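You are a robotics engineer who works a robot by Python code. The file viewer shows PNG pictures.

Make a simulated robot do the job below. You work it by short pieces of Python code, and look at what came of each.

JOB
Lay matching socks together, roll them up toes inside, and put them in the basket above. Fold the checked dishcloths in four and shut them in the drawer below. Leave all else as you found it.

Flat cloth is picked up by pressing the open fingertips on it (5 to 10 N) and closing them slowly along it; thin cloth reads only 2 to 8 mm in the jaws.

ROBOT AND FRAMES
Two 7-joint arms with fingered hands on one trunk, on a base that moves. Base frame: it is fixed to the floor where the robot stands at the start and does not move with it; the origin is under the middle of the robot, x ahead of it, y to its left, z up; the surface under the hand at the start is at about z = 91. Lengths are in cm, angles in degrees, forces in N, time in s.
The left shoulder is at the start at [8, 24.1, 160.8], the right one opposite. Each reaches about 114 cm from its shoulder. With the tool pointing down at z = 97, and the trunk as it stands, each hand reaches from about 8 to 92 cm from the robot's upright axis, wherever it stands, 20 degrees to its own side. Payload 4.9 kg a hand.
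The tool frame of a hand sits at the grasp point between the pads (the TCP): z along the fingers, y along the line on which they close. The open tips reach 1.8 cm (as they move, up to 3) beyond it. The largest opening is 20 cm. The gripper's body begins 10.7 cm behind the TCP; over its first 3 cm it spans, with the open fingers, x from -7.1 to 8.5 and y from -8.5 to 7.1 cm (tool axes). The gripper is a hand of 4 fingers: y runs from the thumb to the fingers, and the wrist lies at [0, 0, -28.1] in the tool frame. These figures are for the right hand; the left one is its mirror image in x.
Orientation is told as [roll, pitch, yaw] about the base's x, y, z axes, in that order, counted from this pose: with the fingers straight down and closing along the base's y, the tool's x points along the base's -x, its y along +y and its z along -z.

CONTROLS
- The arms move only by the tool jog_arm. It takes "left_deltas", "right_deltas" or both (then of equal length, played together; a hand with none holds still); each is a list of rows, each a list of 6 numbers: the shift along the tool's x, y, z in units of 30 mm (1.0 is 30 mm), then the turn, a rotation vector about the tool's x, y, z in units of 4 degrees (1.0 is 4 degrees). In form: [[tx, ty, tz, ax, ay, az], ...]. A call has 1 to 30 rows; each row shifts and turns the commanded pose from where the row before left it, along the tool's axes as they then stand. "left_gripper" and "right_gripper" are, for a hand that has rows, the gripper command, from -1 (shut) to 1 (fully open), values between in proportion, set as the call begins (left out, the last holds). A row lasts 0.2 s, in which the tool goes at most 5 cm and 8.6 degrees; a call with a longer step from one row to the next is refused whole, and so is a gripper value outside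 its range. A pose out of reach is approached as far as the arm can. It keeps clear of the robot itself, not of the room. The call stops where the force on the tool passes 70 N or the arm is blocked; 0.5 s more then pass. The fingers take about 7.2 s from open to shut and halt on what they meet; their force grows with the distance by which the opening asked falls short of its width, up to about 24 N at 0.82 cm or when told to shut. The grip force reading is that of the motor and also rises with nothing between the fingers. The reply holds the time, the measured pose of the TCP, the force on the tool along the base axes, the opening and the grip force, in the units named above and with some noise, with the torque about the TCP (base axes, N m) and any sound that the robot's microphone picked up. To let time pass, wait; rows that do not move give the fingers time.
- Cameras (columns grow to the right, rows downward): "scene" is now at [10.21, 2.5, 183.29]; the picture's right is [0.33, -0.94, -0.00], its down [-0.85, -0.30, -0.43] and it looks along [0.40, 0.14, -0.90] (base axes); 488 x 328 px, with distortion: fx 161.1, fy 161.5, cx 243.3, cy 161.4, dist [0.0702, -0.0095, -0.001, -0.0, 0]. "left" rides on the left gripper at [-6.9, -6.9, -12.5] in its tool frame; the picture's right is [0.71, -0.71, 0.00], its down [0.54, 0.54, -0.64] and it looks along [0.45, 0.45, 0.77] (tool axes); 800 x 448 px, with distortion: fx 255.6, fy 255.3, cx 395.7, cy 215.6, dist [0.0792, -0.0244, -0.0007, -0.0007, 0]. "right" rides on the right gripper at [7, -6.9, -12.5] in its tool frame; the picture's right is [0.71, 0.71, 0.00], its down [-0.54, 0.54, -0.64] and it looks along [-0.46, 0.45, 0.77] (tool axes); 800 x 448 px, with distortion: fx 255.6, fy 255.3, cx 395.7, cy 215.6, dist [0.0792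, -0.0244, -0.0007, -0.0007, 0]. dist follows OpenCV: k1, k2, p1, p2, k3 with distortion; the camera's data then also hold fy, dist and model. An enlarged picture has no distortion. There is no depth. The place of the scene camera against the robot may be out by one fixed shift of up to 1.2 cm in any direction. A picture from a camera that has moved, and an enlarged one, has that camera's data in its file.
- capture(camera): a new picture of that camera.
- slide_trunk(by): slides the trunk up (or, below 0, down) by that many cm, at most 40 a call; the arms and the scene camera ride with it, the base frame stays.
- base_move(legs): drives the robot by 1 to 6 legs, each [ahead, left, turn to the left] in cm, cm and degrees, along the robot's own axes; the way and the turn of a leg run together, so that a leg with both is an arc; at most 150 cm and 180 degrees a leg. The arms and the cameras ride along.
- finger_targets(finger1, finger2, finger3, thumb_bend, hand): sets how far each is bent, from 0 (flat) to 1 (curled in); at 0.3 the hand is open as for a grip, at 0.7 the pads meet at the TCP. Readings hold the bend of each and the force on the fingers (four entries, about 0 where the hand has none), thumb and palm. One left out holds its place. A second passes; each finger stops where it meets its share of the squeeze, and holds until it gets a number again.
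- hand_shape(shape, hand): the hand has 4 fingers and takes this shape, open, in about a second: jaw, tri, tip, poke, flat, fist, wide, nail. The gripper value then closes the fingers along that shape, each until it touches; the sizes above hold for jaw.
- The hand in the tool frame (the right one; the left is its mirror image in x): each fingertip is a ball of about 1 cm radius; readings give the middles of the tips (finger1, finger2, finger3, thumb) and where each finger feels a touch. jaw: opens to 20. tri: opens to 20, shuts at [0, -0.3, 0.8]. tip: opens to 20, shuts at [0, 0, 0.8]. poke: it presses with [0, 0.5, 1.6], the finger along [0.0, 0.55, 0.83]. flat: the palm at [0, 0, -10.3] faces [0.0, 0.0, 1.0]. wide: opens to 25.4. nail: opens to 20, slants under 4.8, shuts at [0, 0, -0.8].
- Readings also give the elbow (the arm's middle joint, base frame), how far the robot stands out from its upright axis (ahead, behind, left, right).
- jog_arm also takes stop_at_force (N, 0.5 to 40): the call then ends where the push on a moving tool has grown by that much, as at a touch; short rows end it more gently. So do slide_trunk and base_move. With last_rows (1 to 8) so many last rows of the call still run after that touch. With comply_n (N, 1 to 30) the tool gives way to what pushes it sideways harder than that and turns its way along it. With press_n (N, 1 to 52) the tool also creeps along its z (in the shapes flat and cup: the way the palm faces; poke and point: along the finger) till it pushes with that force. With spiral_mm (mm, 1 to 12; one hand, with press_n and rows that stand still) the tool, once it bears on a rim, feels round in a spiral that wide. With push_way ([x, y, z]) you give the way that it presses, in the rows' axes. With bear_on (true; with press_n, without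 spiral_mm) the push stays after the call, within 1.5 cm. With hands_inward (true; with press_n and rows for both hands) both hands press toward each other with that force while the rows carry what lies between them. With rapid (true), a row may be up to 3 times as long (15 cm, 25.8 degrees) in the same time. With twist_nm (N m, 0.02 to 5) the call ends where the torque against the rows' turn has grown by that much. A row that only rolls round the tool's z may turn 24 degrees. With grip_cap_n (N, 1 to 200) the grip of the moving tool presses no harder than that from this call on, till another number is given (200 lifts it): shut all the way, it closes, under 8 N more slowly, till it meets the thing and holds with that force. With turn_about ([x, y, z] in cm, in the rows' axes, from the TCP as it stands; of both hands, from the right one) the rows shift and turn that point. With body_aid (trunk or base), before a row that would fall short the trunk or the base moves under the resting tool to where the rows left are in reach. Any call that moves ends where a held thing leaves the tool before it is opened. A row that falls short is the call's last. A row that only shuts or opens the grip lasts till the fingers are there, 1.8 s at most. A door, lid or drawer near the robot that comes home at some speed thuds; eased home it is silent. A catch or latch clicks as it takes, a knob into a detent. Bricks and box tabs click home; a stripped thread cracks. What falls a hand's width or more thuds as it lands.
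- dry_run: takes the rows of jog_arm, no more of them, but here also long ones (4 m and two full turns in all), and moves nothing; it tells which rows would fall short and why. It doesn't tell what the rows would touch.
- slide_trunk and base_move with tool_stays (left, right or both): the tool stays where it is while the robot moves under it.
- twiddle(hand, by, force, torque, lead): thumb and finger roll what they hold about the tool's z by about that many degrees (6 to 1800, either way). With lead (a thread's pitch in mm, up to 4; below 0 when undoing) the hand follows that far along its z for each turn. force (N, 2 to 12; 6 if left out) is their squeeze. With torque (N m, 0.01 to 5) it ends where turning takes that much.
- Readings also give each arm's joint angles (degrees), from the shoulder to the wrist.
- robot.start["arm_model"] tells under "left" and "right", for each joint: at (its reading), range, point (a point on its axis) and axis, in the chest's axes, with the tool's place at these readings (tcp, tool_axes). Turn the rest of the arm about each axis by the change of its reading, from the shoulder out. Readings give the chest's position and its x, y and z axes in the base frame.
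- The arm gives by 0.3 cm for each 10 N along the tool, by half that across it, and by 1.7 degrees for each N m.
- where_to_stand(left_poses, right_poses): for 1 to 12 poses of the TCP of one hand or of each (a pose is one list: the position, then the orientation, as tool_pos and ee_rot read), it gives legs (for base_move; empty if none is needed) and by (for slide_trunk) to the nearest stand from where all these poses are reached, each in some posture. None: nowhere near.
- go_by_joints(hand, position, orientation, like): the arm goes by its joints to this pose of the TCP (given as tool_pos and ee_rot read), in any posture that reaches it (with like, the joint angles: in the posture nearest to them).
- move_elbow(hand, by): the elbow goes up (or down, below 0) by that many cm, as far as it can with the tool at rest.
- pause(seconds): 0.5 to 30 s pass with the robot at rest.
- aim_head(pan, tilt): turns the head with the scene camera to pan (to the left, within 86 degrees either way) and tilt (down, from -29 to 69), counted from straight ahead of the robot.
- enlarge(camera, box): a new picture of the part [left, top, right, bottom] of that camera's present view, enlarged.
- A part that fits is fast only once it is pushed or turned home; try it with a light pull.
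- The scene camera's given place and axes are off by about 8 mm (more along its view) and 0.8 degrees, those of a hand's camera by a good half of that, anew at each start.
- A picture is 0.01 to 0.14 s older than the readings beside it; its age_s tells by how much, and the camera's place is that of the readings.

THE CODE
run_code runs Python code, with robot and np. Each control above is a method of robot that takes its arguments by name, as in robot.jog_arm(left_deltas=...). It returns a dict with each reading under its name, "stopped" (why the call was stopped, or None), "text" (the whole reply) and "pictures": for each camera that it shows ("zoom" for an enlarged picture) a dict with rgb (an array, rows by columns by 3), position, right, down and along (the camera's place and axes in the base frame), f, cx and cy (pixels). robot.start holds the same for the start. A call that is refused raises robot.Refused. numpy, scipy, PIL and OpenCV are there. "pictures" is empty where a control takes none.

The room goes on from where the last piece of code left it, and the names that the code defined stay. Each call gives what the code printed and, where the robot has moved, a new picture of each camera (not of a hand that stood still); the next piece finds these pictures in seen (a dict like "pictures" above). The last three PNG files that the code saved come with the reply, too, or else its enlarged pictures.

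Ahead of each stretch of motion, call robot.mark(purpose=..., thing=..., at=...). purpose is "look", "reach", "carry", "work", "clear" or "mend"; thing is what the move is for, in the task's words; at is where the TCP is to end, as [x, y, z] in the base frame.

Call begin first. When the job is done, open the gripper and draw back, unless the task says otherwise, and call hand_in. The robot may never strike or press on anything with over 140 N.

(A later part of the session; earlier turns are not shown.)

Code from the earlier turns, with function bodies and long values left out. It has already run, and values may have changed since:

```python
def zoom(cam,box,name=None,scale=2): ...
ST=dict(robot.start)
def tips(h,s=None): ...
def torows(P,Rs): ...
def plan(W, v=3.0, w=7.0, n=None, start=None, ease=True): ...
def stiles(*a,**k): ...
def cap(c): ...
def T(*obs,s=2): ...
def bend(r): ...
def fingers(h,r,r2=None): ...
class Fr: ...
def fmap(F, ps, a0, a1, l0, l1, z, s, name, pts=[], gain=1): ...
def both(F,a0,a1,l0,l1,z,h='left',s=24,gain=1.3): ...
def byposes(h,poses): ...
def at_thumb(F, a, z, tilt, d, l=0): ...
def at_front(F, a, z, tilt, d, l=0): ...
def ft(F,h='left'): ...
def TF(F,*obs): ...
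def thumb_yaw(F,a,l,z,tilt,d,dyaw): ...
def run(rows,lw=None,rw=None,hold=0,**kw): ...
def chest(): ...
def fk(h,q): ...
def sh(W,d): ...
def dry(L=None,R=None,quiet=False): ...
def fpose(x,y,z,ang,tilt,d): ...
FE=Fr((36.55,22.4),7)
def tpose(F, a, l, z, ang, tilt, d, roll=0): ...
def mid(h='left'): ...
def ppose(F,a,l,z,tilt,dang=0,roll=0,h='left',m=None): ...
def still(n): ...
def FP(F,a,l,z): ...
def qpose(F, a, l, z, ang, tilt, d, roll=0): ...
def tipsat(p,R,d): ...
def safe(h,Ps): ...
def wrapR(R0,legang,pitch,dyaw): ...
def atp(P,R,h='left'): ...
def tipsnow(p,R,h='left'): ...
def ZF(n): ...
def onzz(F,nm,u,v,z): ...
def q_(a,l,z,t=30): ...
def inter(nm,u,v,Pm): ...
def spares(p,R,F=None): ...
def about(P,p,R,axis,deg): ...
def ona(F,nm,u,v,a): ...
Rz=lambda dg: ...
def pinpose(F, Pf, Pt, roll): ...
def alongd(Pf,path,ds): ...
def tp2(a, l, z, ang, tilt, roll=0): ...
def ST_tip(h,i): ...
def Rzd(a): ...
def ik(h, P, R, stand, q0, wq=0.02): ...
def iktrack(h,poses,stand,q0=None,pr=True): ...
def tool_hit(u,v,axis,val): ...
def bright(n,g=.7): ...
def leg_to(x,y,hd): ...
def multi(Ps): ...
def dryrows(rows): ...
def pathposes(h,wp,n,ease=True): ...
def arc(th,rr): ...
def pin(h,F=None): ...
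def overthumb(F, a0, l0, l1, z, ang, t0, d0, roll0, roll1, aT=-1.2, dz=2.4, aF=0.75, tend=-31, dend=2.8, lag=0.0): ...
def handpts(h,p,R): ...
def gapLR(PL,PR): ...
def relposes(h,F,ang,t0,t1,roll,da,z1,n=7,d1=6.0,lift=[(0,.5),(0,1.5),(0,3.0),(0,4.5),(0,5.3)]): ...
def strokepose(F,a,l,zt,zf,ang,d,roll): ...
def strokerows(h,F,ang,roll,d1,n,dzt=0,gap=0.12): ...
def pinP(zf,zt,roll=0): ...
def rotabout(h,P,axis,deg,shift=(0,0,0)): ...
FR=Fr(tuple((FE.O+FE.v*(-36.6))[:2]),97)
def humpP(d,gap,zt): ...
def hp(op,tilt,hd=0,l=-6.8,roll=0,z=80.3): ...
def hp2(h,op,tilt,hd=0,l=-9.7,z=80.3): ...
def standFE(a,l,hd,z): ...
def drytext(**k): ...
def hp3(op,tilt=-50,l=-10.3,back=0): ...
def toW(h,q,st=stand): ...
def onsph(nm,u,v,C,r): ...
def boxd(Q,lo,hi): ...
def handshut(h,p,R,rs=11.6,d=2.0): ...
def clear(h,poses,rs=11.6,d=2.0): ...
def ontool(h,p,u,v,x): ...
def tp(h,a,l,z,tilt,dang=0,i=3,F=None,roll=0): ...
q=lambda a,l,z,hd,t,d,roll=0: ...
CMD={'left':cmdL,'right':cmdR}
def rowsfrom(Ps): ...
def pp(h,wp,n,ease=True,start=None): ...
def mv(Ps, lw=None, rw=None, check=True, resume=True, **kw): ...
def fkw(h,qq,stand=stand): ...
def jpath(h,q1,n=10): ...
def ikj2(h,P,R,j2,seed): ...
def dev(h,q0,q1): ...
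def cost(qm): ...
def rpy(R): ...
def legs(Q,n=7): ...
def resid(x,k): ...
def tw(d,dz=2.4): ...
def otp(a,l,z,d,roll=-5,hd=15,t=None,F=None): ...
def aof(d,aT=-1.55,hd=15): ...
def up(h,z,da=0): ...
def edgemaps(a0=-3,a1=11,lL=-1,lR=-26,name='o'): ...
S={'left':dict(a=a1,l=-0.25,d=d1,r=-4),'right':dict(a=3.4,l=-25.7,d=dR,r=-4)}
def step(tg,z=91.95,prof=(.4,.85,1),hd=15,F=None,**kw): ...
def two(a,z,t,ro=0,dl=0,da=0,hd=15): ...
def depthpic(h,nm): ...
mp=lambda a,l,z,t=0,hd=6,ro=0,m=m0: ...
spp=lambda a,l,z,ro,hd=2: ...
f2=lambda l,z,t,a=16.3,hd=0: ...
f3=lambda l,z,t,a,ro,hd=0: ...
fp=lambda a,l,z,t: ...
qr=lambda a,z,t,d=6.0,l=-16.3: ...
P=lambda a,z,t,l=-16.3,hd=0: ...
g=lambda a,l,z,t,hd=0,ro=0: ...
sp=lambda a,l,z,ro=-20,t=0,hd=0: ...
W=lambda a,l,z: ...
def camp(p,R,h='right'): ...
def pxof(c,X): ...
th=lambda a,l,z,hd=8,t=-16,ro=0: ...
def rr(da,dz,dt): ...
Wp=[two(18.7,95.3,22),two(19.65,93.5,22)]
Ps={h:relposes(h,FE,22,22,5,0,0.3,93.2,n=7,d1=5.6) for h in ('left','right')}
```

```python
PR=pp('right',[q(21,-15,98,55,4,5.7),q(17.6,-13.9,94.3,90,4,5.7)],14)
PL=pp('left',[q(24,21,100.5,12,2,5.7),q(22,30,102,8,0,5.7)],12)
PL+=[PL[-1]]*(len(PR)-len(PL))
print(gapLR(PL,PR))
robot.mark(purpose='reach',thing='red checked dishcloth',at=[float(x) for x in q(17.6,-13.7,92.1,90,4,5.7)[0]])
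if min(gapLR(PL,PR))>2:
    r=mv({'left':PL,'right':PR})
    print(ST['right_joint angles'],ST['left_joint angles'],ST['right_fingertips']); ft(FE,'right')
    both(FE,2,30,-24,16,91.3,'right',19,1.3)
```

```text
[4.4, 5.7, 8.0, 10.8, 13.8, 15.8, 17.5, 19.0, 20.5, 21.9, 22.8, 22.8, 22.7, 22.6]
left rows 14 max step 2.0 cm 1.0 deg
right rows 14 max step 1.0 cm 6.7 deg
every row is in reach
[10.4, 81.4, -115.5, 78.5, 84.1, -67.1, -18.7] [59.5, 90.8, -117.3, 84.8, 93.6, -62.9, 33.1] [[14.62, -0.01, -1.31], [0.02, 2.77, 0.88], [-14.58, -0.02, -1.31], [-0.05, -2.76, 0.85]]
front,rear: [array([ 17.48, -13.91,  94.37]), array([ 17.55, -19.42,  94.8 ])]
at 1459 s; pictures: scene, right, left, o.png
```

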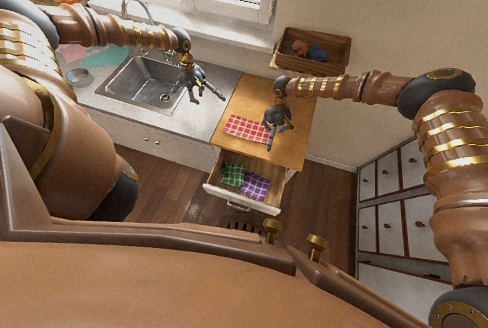

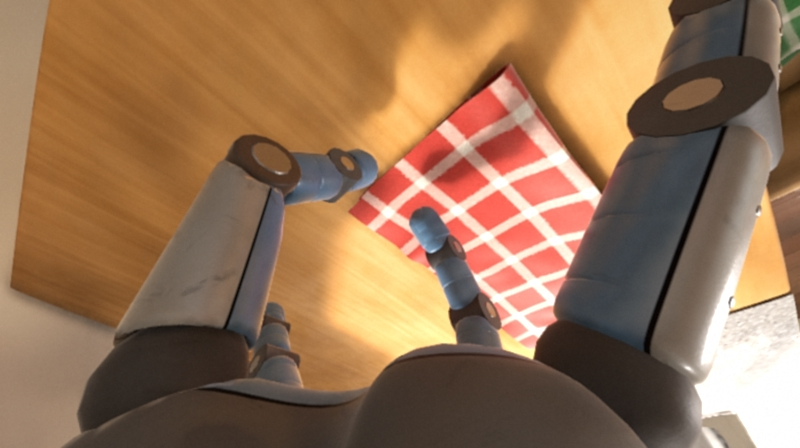

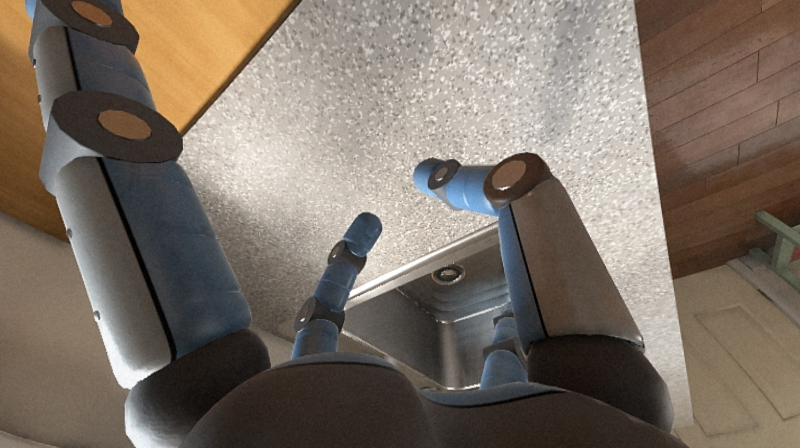

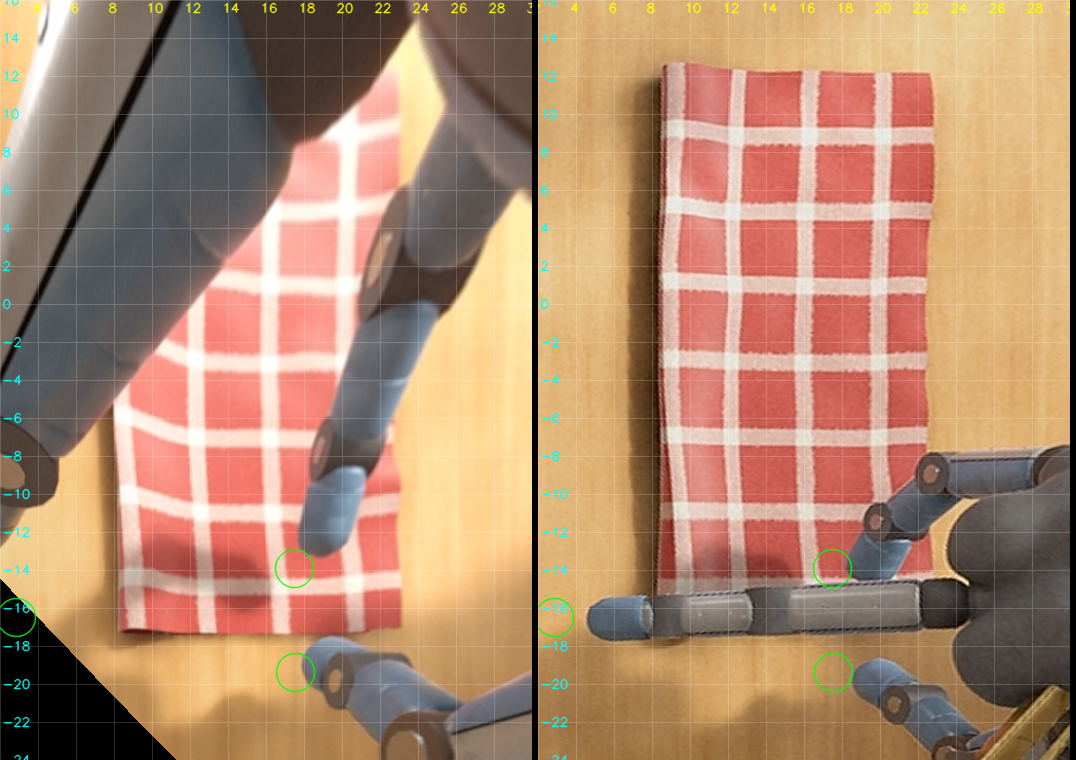

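```python
robot.mark(purpose='work',thing='red checked dishcloth',at=[float(x) for x in q(20.6,-32.8,92.1,90,0,5.55)[0]])
PR=[q(17.6,-13.5,z,90,4,5.55) for z in (93.4,92.6,92.2)]
PR+=pp('right',[q(20.2,-30,92.15,90,4,5.55),q(20.6,-32.6,92.15,90,1,5.55)],13,start=PR[-1])
r=mv({'right':PR})
print(ST['right_joint angles'],ST['right_wrist_force'],ST['right_fingertips']); ft(FE,'right')
both(FE,6,34,-42,-2,91.3,'right',19,1.3)
```

```text
right rows 16 max step 1.9 cm 1.4 deg
every row is in reach
[29.2, 81.8, -119.4, 82.3, 84.0, -60.5, -33.5] [-0.5, 1.4, 1.2] [[14.62, -0.01, -1.31], [0.03, 2.85, 0.82], [-14.58, -0.02, -1.31], [-0.05, -2.76, 0.85]]
front,rear: [array([ 20.5 , -32.41,  92.29]), array([ 20.59, -38.02,  92.36])]
at 1463 s; pictures: scene, right, o.png
```

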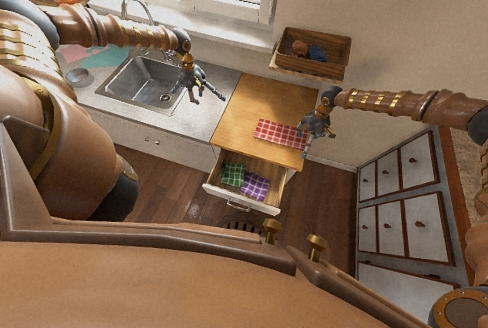

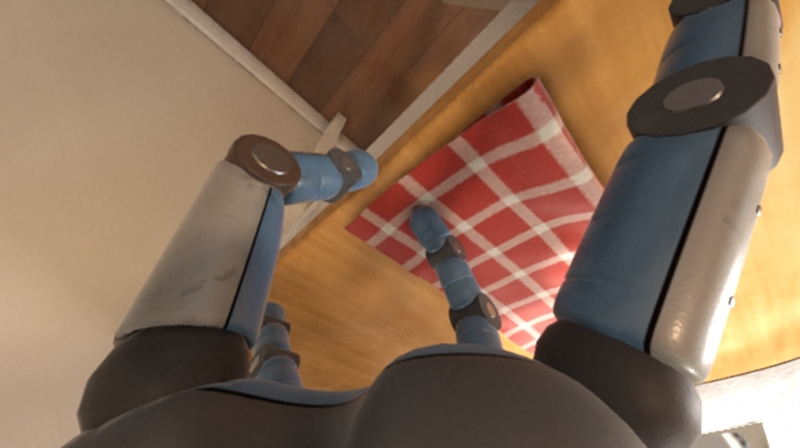

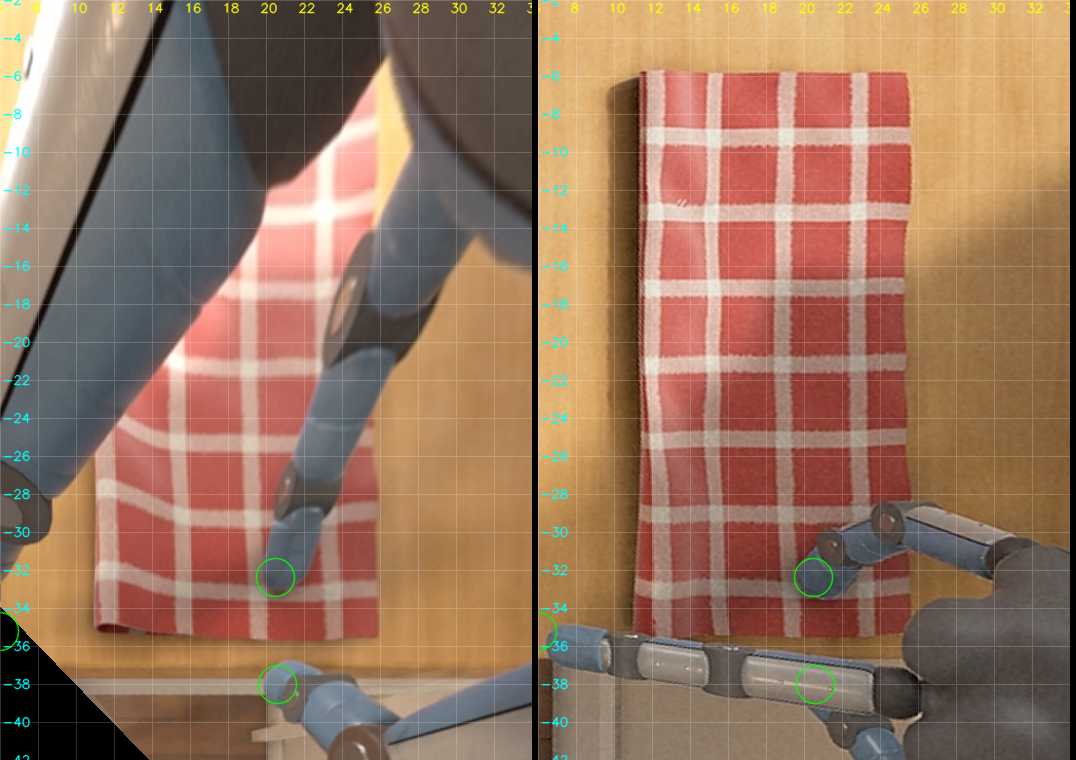

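```python
PR=[q(20.6,-32.5,92.9,90,2,5.55),q(20.6,-31.7,92.9,90,3,5.55),q(20.6,-31.5,92.3,90,3,5.55),q(20.6,-31.5,92.05,90,3,5.55)]
PR+=[q(20.6,l,92.05,90,t,5.55) for l,t in [(-32,3),(-32.7,1.5),(-33.2,-2),(-33.45,-8),(-33.5,-14),(-33.5,-20),(-33.5,-25.5)]]
r=mv({'right':PR})
print(ST['right_joint angles'],ST['right_wrist_force'],ST['right_fingertips'],ST['right_finger forces']); ft(FE,'right')
fmap(FE,cap('right'),9,29,-42,-28,91.3,40,'o',tips('right'),1.3); zoom('right',[300,80,560,280],'a',1)
```

```text
right rows 11 max step 0.8 cm 6.0 deg
every row is in reach
[43.9, 71.1, -111.3, 78.7, 98.1, -51.4, -61.9] [1.3, -1.7, 4.3] [[14.62, -0.01, -1.31], [0.13, 2.8, 0.84], [-14.58, -0.02, -1.31], [-0.05, -2.76, 0.85]] [0.1, 0.1, 0.0, 0.1, 0.0, 0.1]
front,rear: [array([ 20.4 , -33.44,  92.21]), array([ 20.62, -38.47,  89.82])]
at 1465 s; pictures: scene, right, o.png, a.png
```

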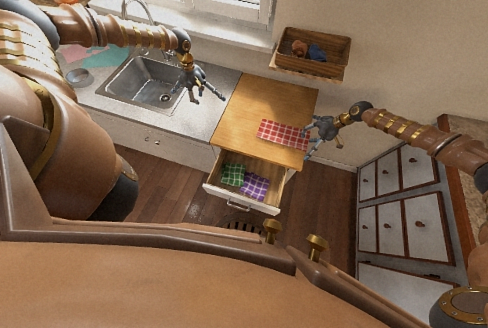

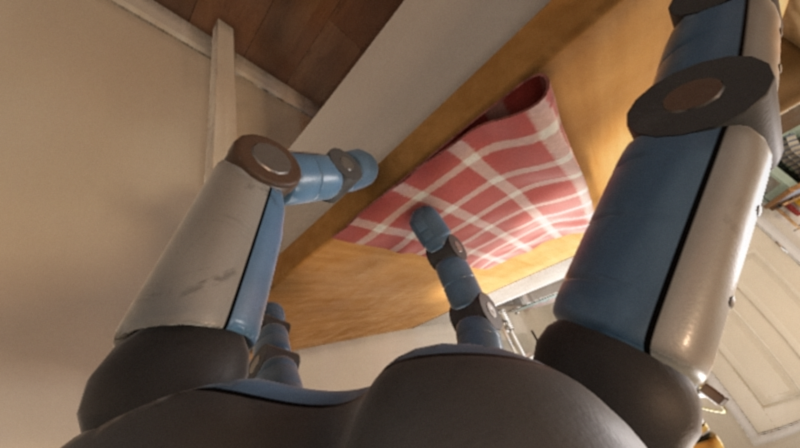

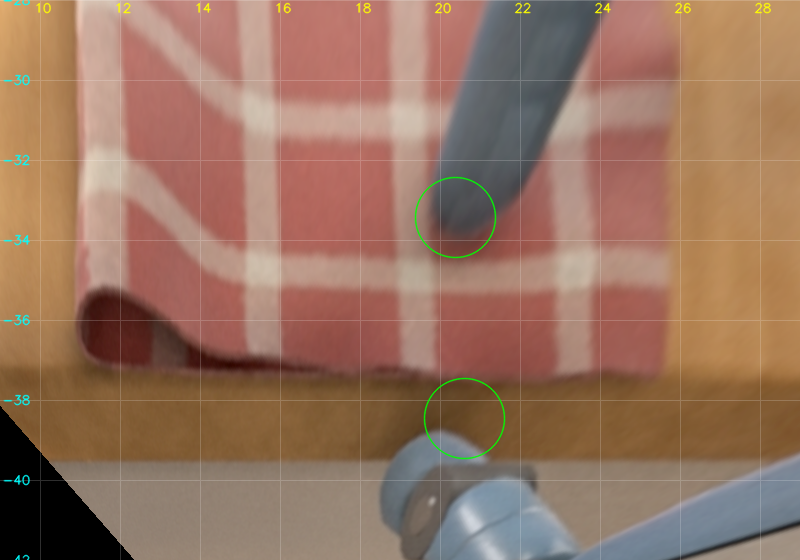

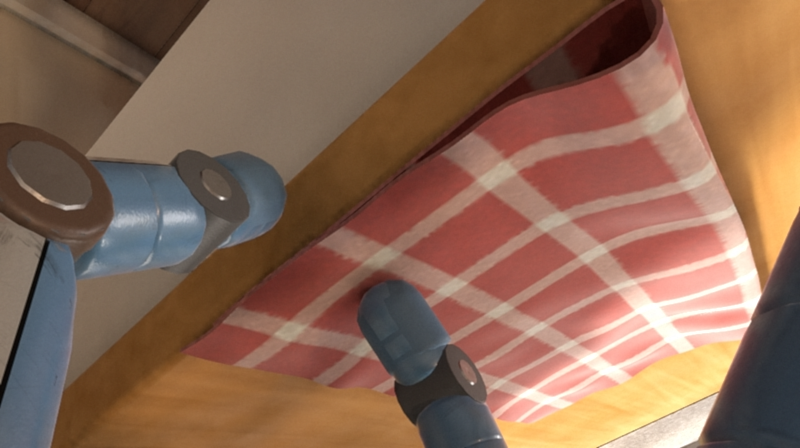

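```python
S['right']=dict(a=3.1,l=-20.6,d=5.55,r=0)
r=step({'right':(1.98,-20.6,4.6,0)},z=92.02,hd=0,F=FR)
fmap(FE,cap('right'),9,29,-42,-28,91.3,40,'o',tips('right'),1.3); zoom('right',[300,80,560,280],'a',1)
```

```text
right rows 3 max step 0.3 cm 2.7 deg
right [1.7, 1.1, 6.1] g 11.8 1.48 -1.71 [0.0, 0.0, 0.1, 0.0, 0.0, 0.0] front,rear: [array([  1.11, -20.56,  92.24]), array([ -1.6 , -20.52,  90.55])]
at 1467 s; pictures: scene, right, o.png, a.png
```

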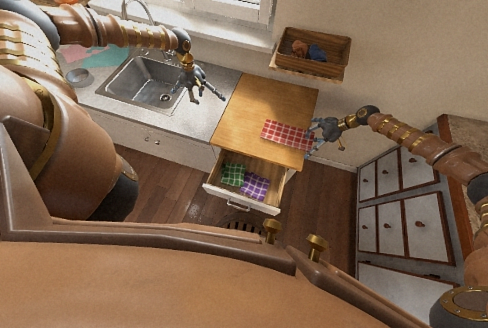

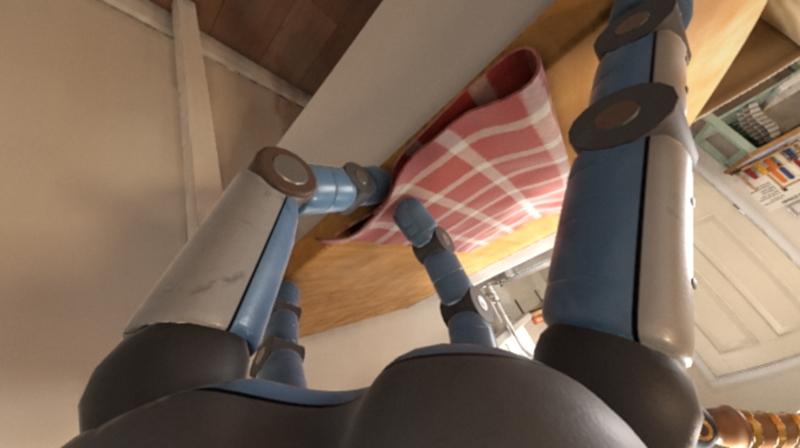

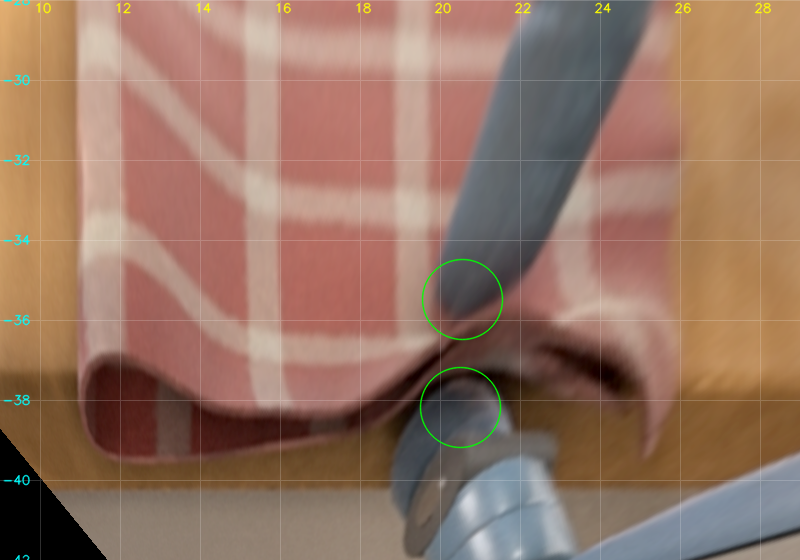

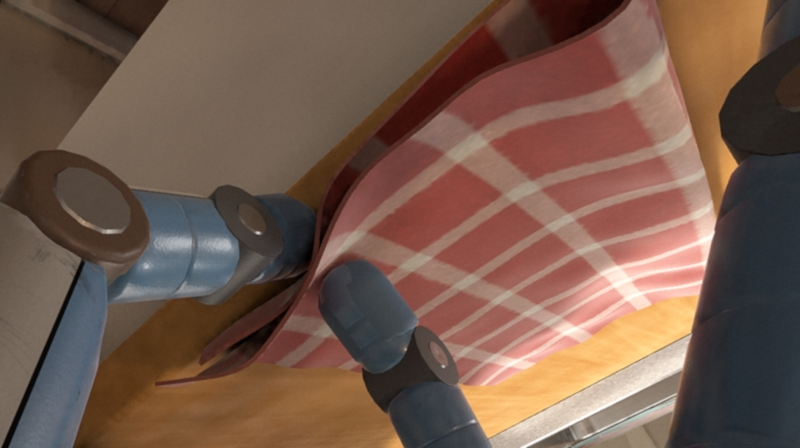

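```python
pR,RR=CMD['right']
PR=[(pR+FR.u*da+[0,0,dz],RR) for da,dz in [(-.15,.05),(-.35,.12),(-.55,.2),(-.65,.3),(-.7,.4),(-.7,.45)]]
r=mv({'right':PR},rw=0,grip_cap_n=22,check=False)
h='right'; print(h,ST[h+'_wrist_force'],'g',ST[h+'_grip_force'],ST[h+'_fingertips'],ST[h+'_bend'],ST[h+'_finger forces'],end=' '); ft(FR,h)
depthpic('right','b')
```

```text
right rows 6 max step 0.2 cm 0.0 deg
right [1.5, -1.3, 2.6] g 22.3 [[11.93, 0.0, 0.51], [0.0, 0.84, 0.17], [-11.78, -0.03, 0.45], [0.0, -1.11, 0.32]] [0.24, 0.72, 0.25, 0.66] [0.8, 0.0, 1.5, 0.0, 0.0, 0.1] front,rear: [array([ -0.33, -20.53,  92.45]), array([ -1.92, -20.54,  91.31])]
at 1470 s; pictures: scene, right, b.png
```

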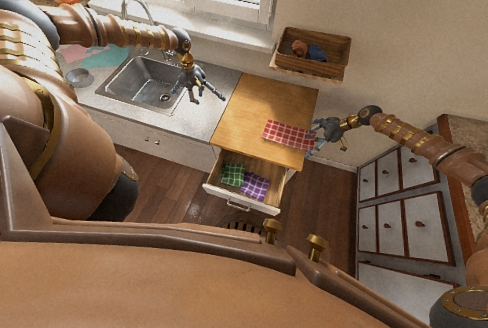

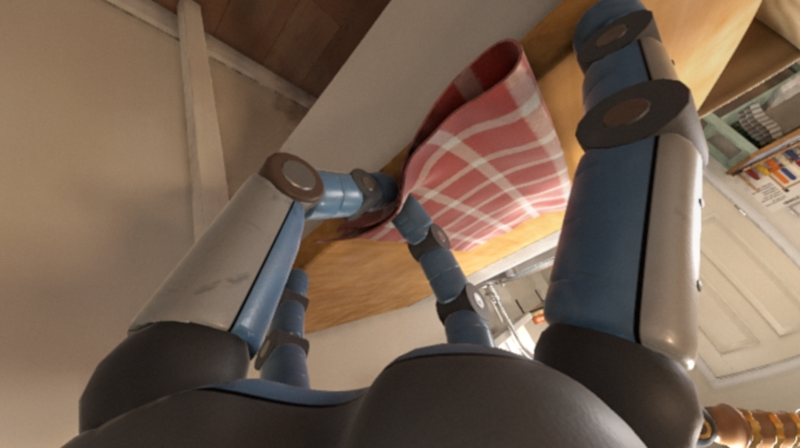

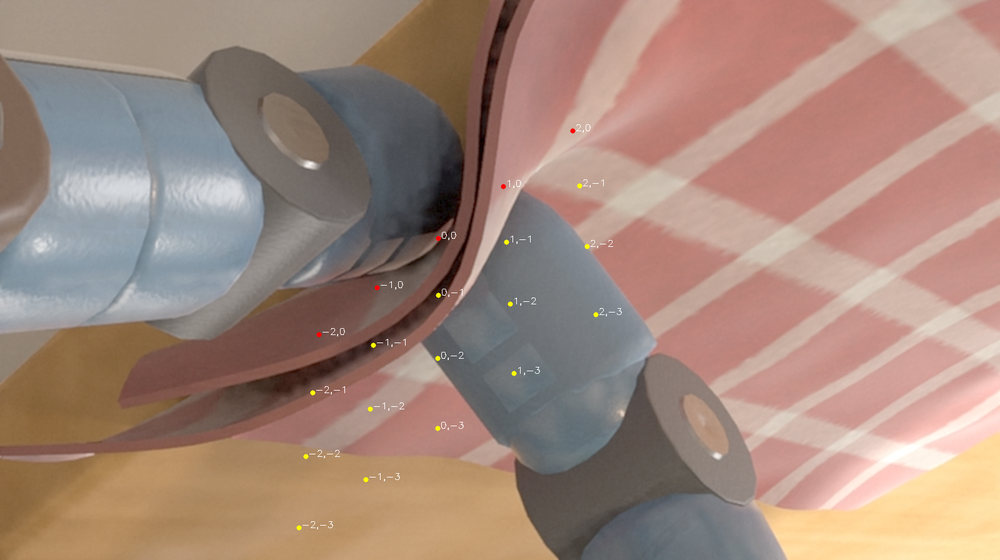

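```python
fmap(FE,stiles(40,70,-15,25),6,32,-42,-4,91.3,19,'a',[],1.3)
mR=mid('right'); A0=20.55
print(FE.of(CMD['right'][0]+CMD['right'][1]@mR))
PR=pp('right',[f2(-36.4,94.7,-27,A0),f2(-31.4,99.6,-14,A0),f2(-25.2,103.4,5,A0+.3)],14)
r=mv({'right':PR})
print(ST['right_joint angles'],ST['right_grip_force']); ft(FE,'right')
both(FE,6,32,-42,-4,91.3,'right',19,1.3); zoom('scene',[254,108,314,158],'b',2)
```

```text
[ 20.6  -37.69  91.67]
right rows 14 max step 1.7 cm 3.9 deg
every row is in reach
[19.0, 89.9, -114.6, 84.4, 89.9, -69.9, -25.1] 22.2
front,rear: [array([ 20.57, -24.26, 103.44]), array([ 20.76, -26.  , 103.59])]
at 1475 s; pictures: scene, right, a.png, o.png, b.png
```

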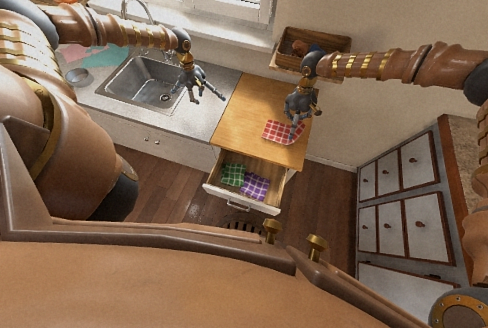

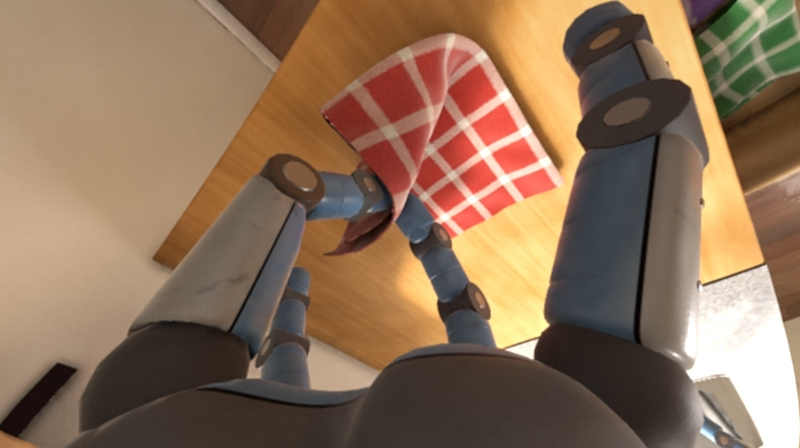

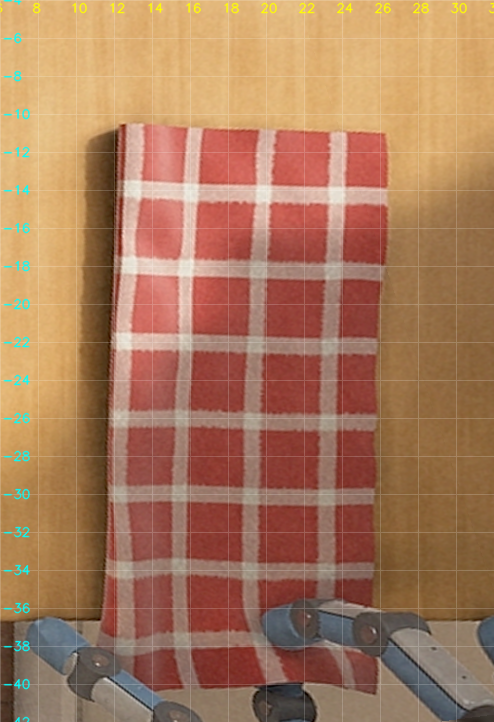

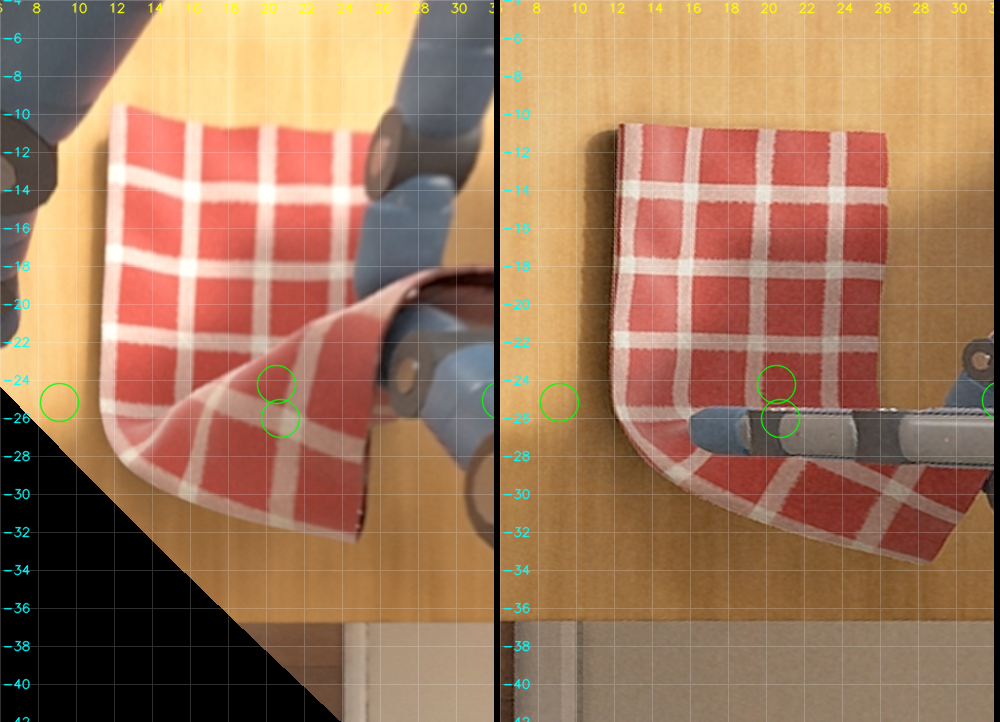

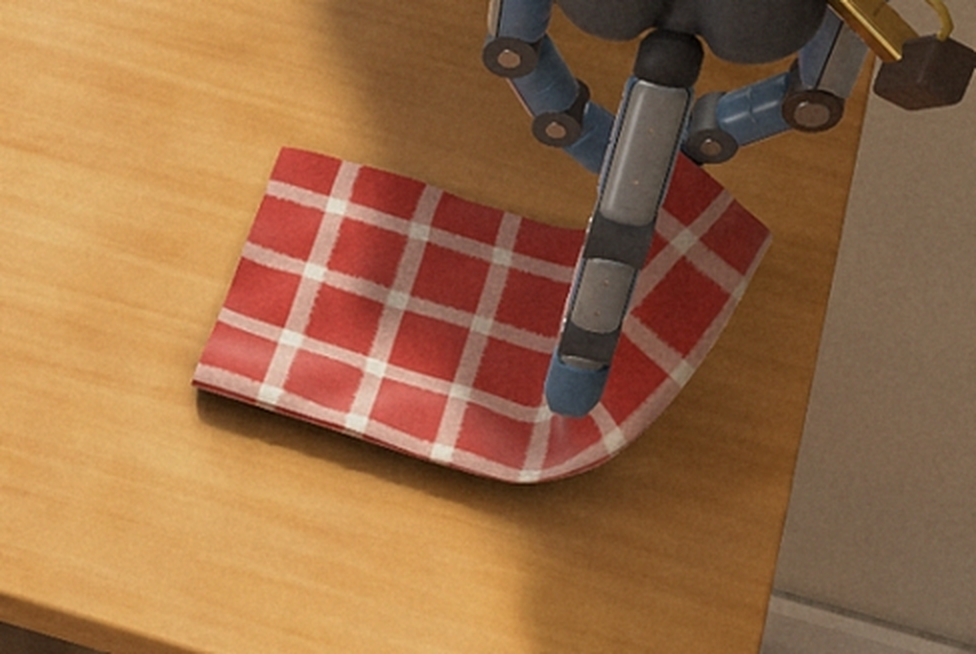

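```python
PR=pp('right',[f2(-20.4,101.6,22,A0+.6),f2(-16.8,98.6,31,A0+.8)],9)
r=mv({'right':PR})
print(ST['right_joint angles'],ST['right_grip_force']); ft(FE,'right')
both(FE,6,32,-38,-2,91.3,'right',19,1.3); zoom('scene',[254,108,314,158],'b',2)
```

```text
right rows 9 max step 1.7 cm 3.9 deg
every row is in reach
[-11.1, 82.5, -122.4, 51.9, 90.2, -87.8, -25.0] 21.4
front,rear: [array([ 21.  , -15.94,  98.31]), array([ 21.31, -17.47,  99.26])]
at 1480 s; pictures: scene, right, o.png, b.png
```

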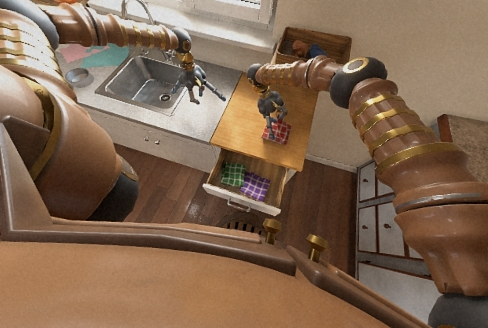

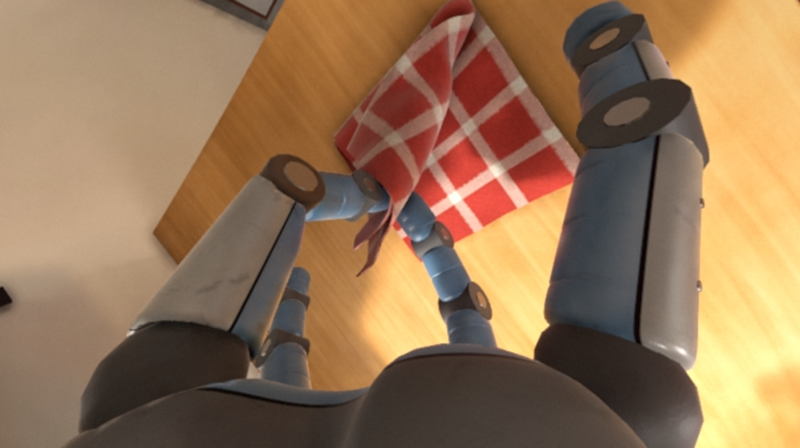

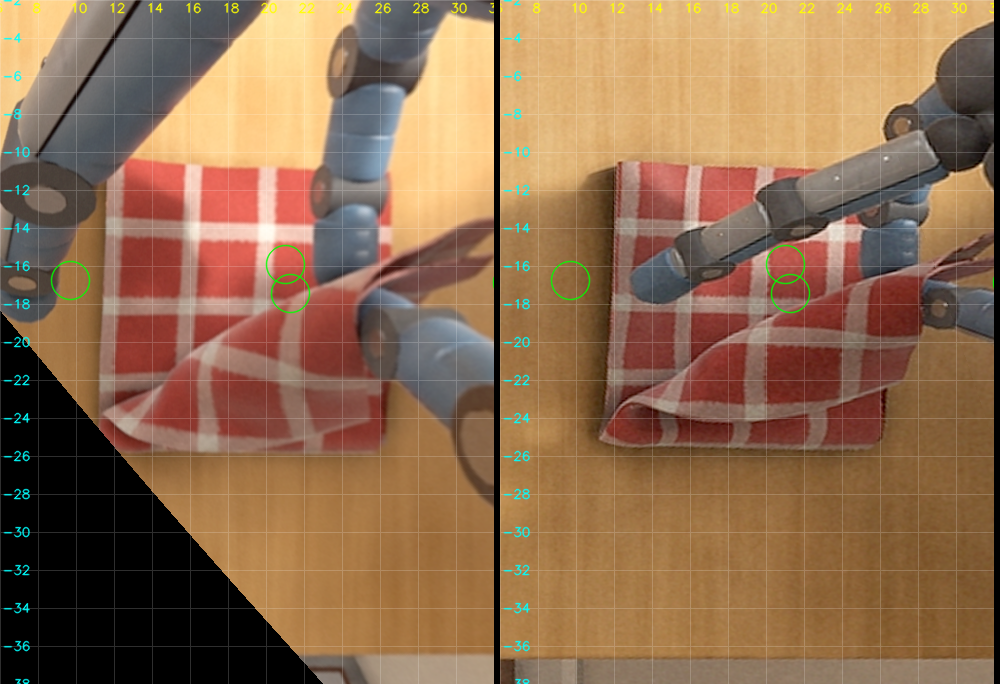

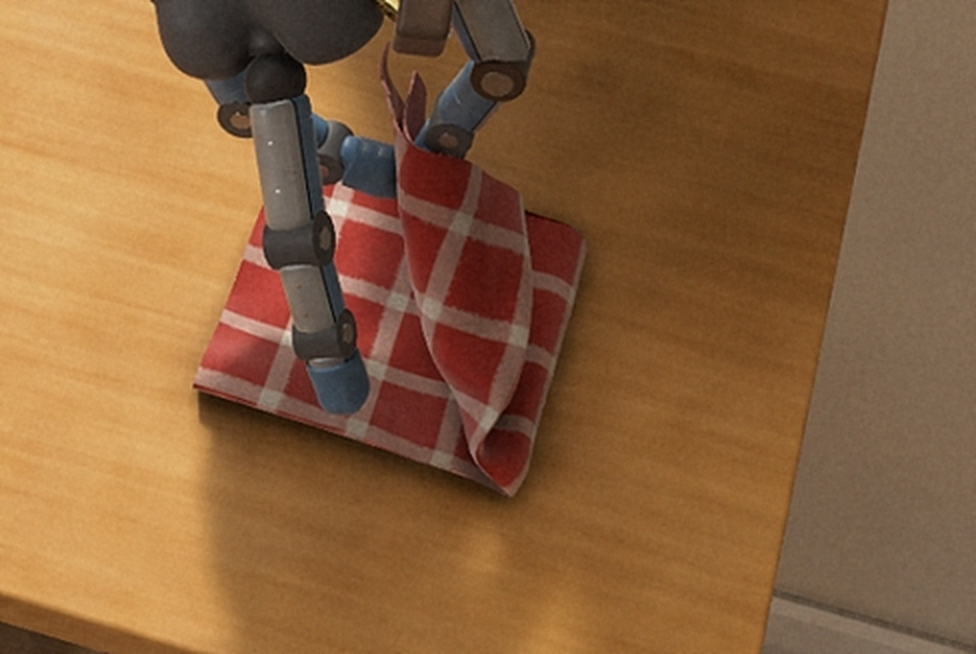

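```python
PR=pp('right',[f2(-14.2,96.6,29,A0+.6),f2(-12.9,94.0,28,A0+.45)],6)
r=mv({'right':PR})
print(ST['right_joint angles'],ST['right_grip_force'],ST['right_wrist_force']); ft(FE,'right')
both(FE,6,32,-32,-2,91.3,'right',22,1.3); zoom('scene',[254,108,304,150],'b',2)
```

```text
right rows 6 max step 1.3 cm 0.8 deg
every row is in reach
[-16.8, 76.8, -119.7, 40.7, 89.0, -84.8, -28.8] 22.0 [-0.8, -0.7, 1.6]
front,rear: [array([ 20.7, -12. ,  93.7]), array([ 20.98, -13.6 ,  94.45])]
at 1486 s; pictures: scene, right, o.png, b.png
```

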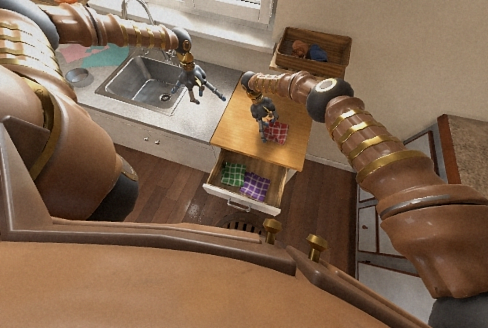

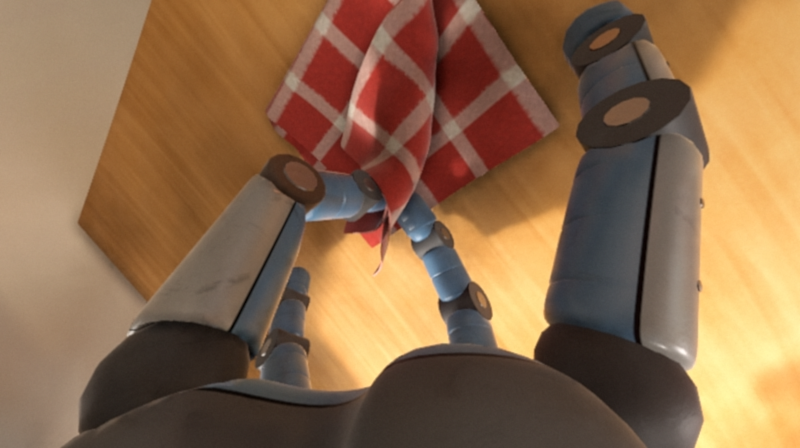

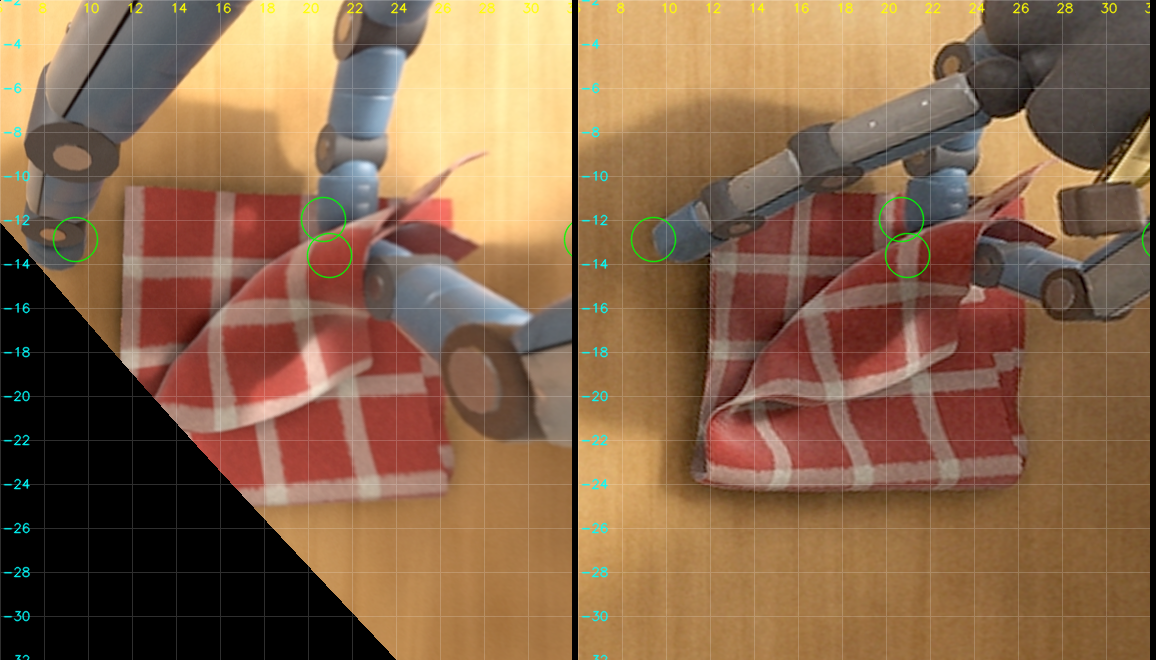

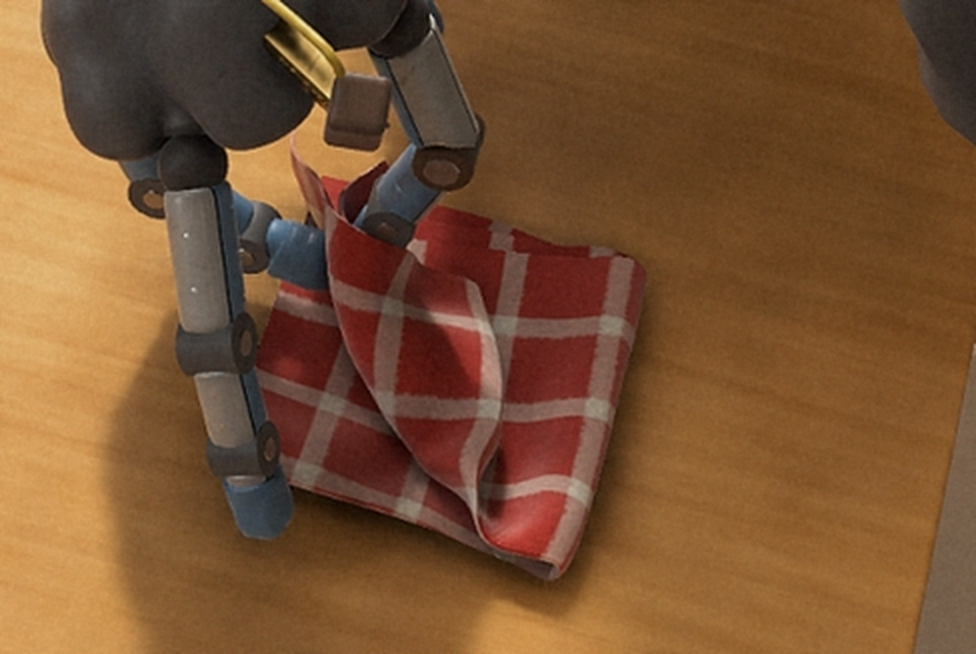

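```python
PR=relposes('right',FE,97,28,-6,0,0.0,93.7,n=8,d1=6.2,lift=[])
r=mv({'right':PR},rw=4.3)
print(ST['right_joint angles'],ST['right_grip_force'],ST['right_wrist_force']); ft(FE,'right')
both(FE,6,32,-32,-2,91.3,'right',22,1.3); zoom('scene',[254,108,304,150],'b',2)
```

```text
right F z [93.46, 93.42, 93.48, 93.66, 93.95, 94.35, 94.39, 94.35]
right rows 8 max step 0.7 cm 5.5 deg
every row is in reach
[7.3, 79.1, -112.7, 69.4, 90.0, -59.5, -27.3] 0.1 [0.4, -1.3, 1.2]
front,rear: [array([20.83, -7.33, 94.45]), array([ 20.95, -13.51,  93.74])]
at 1491 s; pictures: scene, right, o.png, b.png
```

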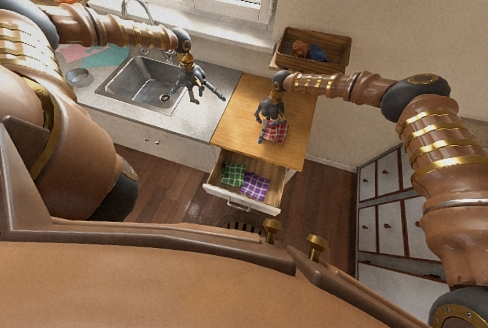

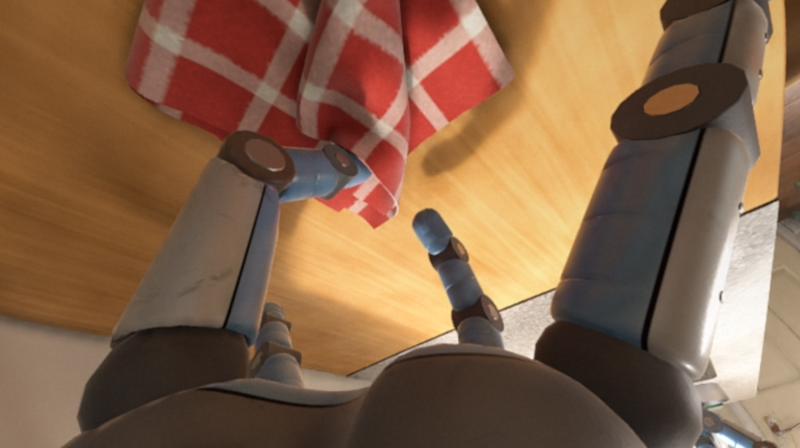

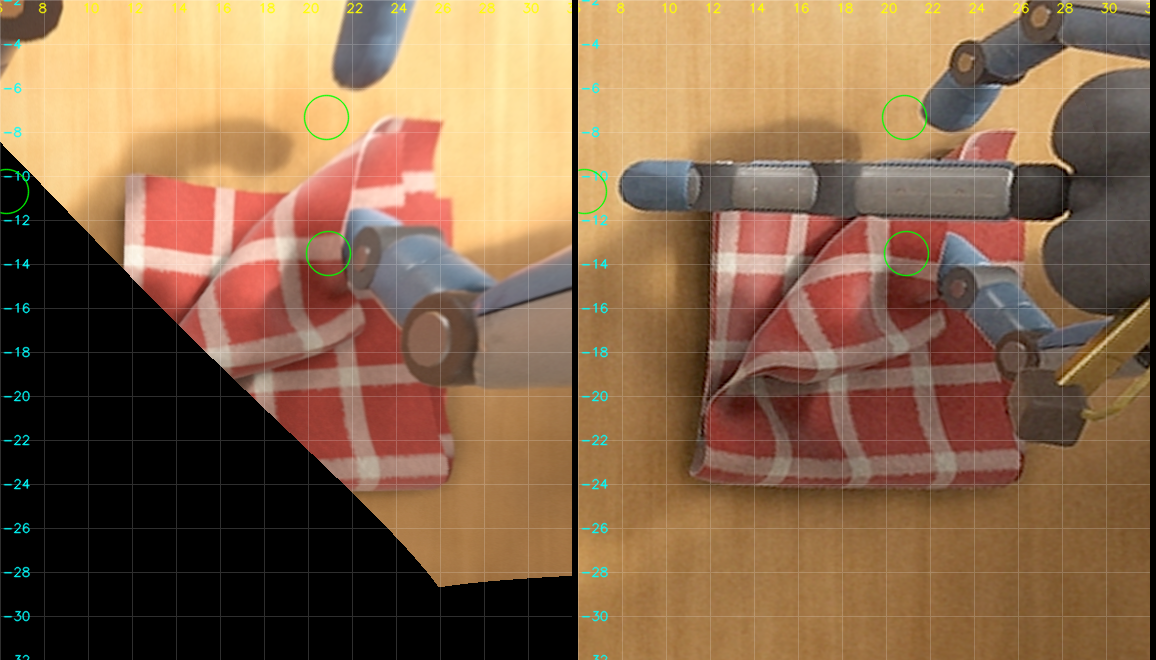

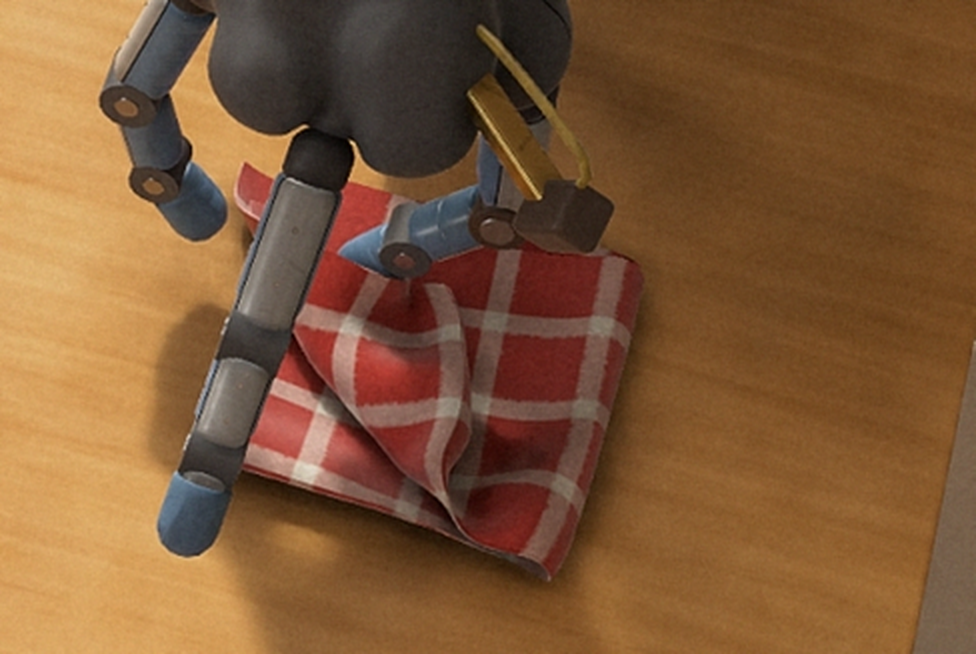

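```python
tr=lambda a,l,z,t=-6,hd=90,ro=0: tpose(FE,a,l,z,7+hd,t,6.2,ro)
robot.mark(purpose='mend',thing='red checked dishcloth',at=[float(x) for x in tr(12,-10.5,94)[0]])
PR=pp('right',[tr(19,-13.8,93.8,-5),tr(16.2,-13.4,94.1,-4)],7)
r=mv({'right':PR})
print(ST['right_joint angles'],ST['right_wrist_force']); ft(FE,'right')
both(FE,6,32,-32,-2,91.3,'right',22,1.3); zoom('scene',[254,108,304,150],'b',2)
```

```text
right rows 7 max step 0.9 cm 0.4 deg
every row is in reach
[8.3, 80.9, -115.1, 78.7, 86.3, -59.7, -17.8] [2.2, -0.9, 1.0]
front,rear: [array([16.07, -7.13, 94.66]), array([ 16.18, -13.33,  94.17])]
at 1493 s; pictures: scene, right, o.png, b.png
```

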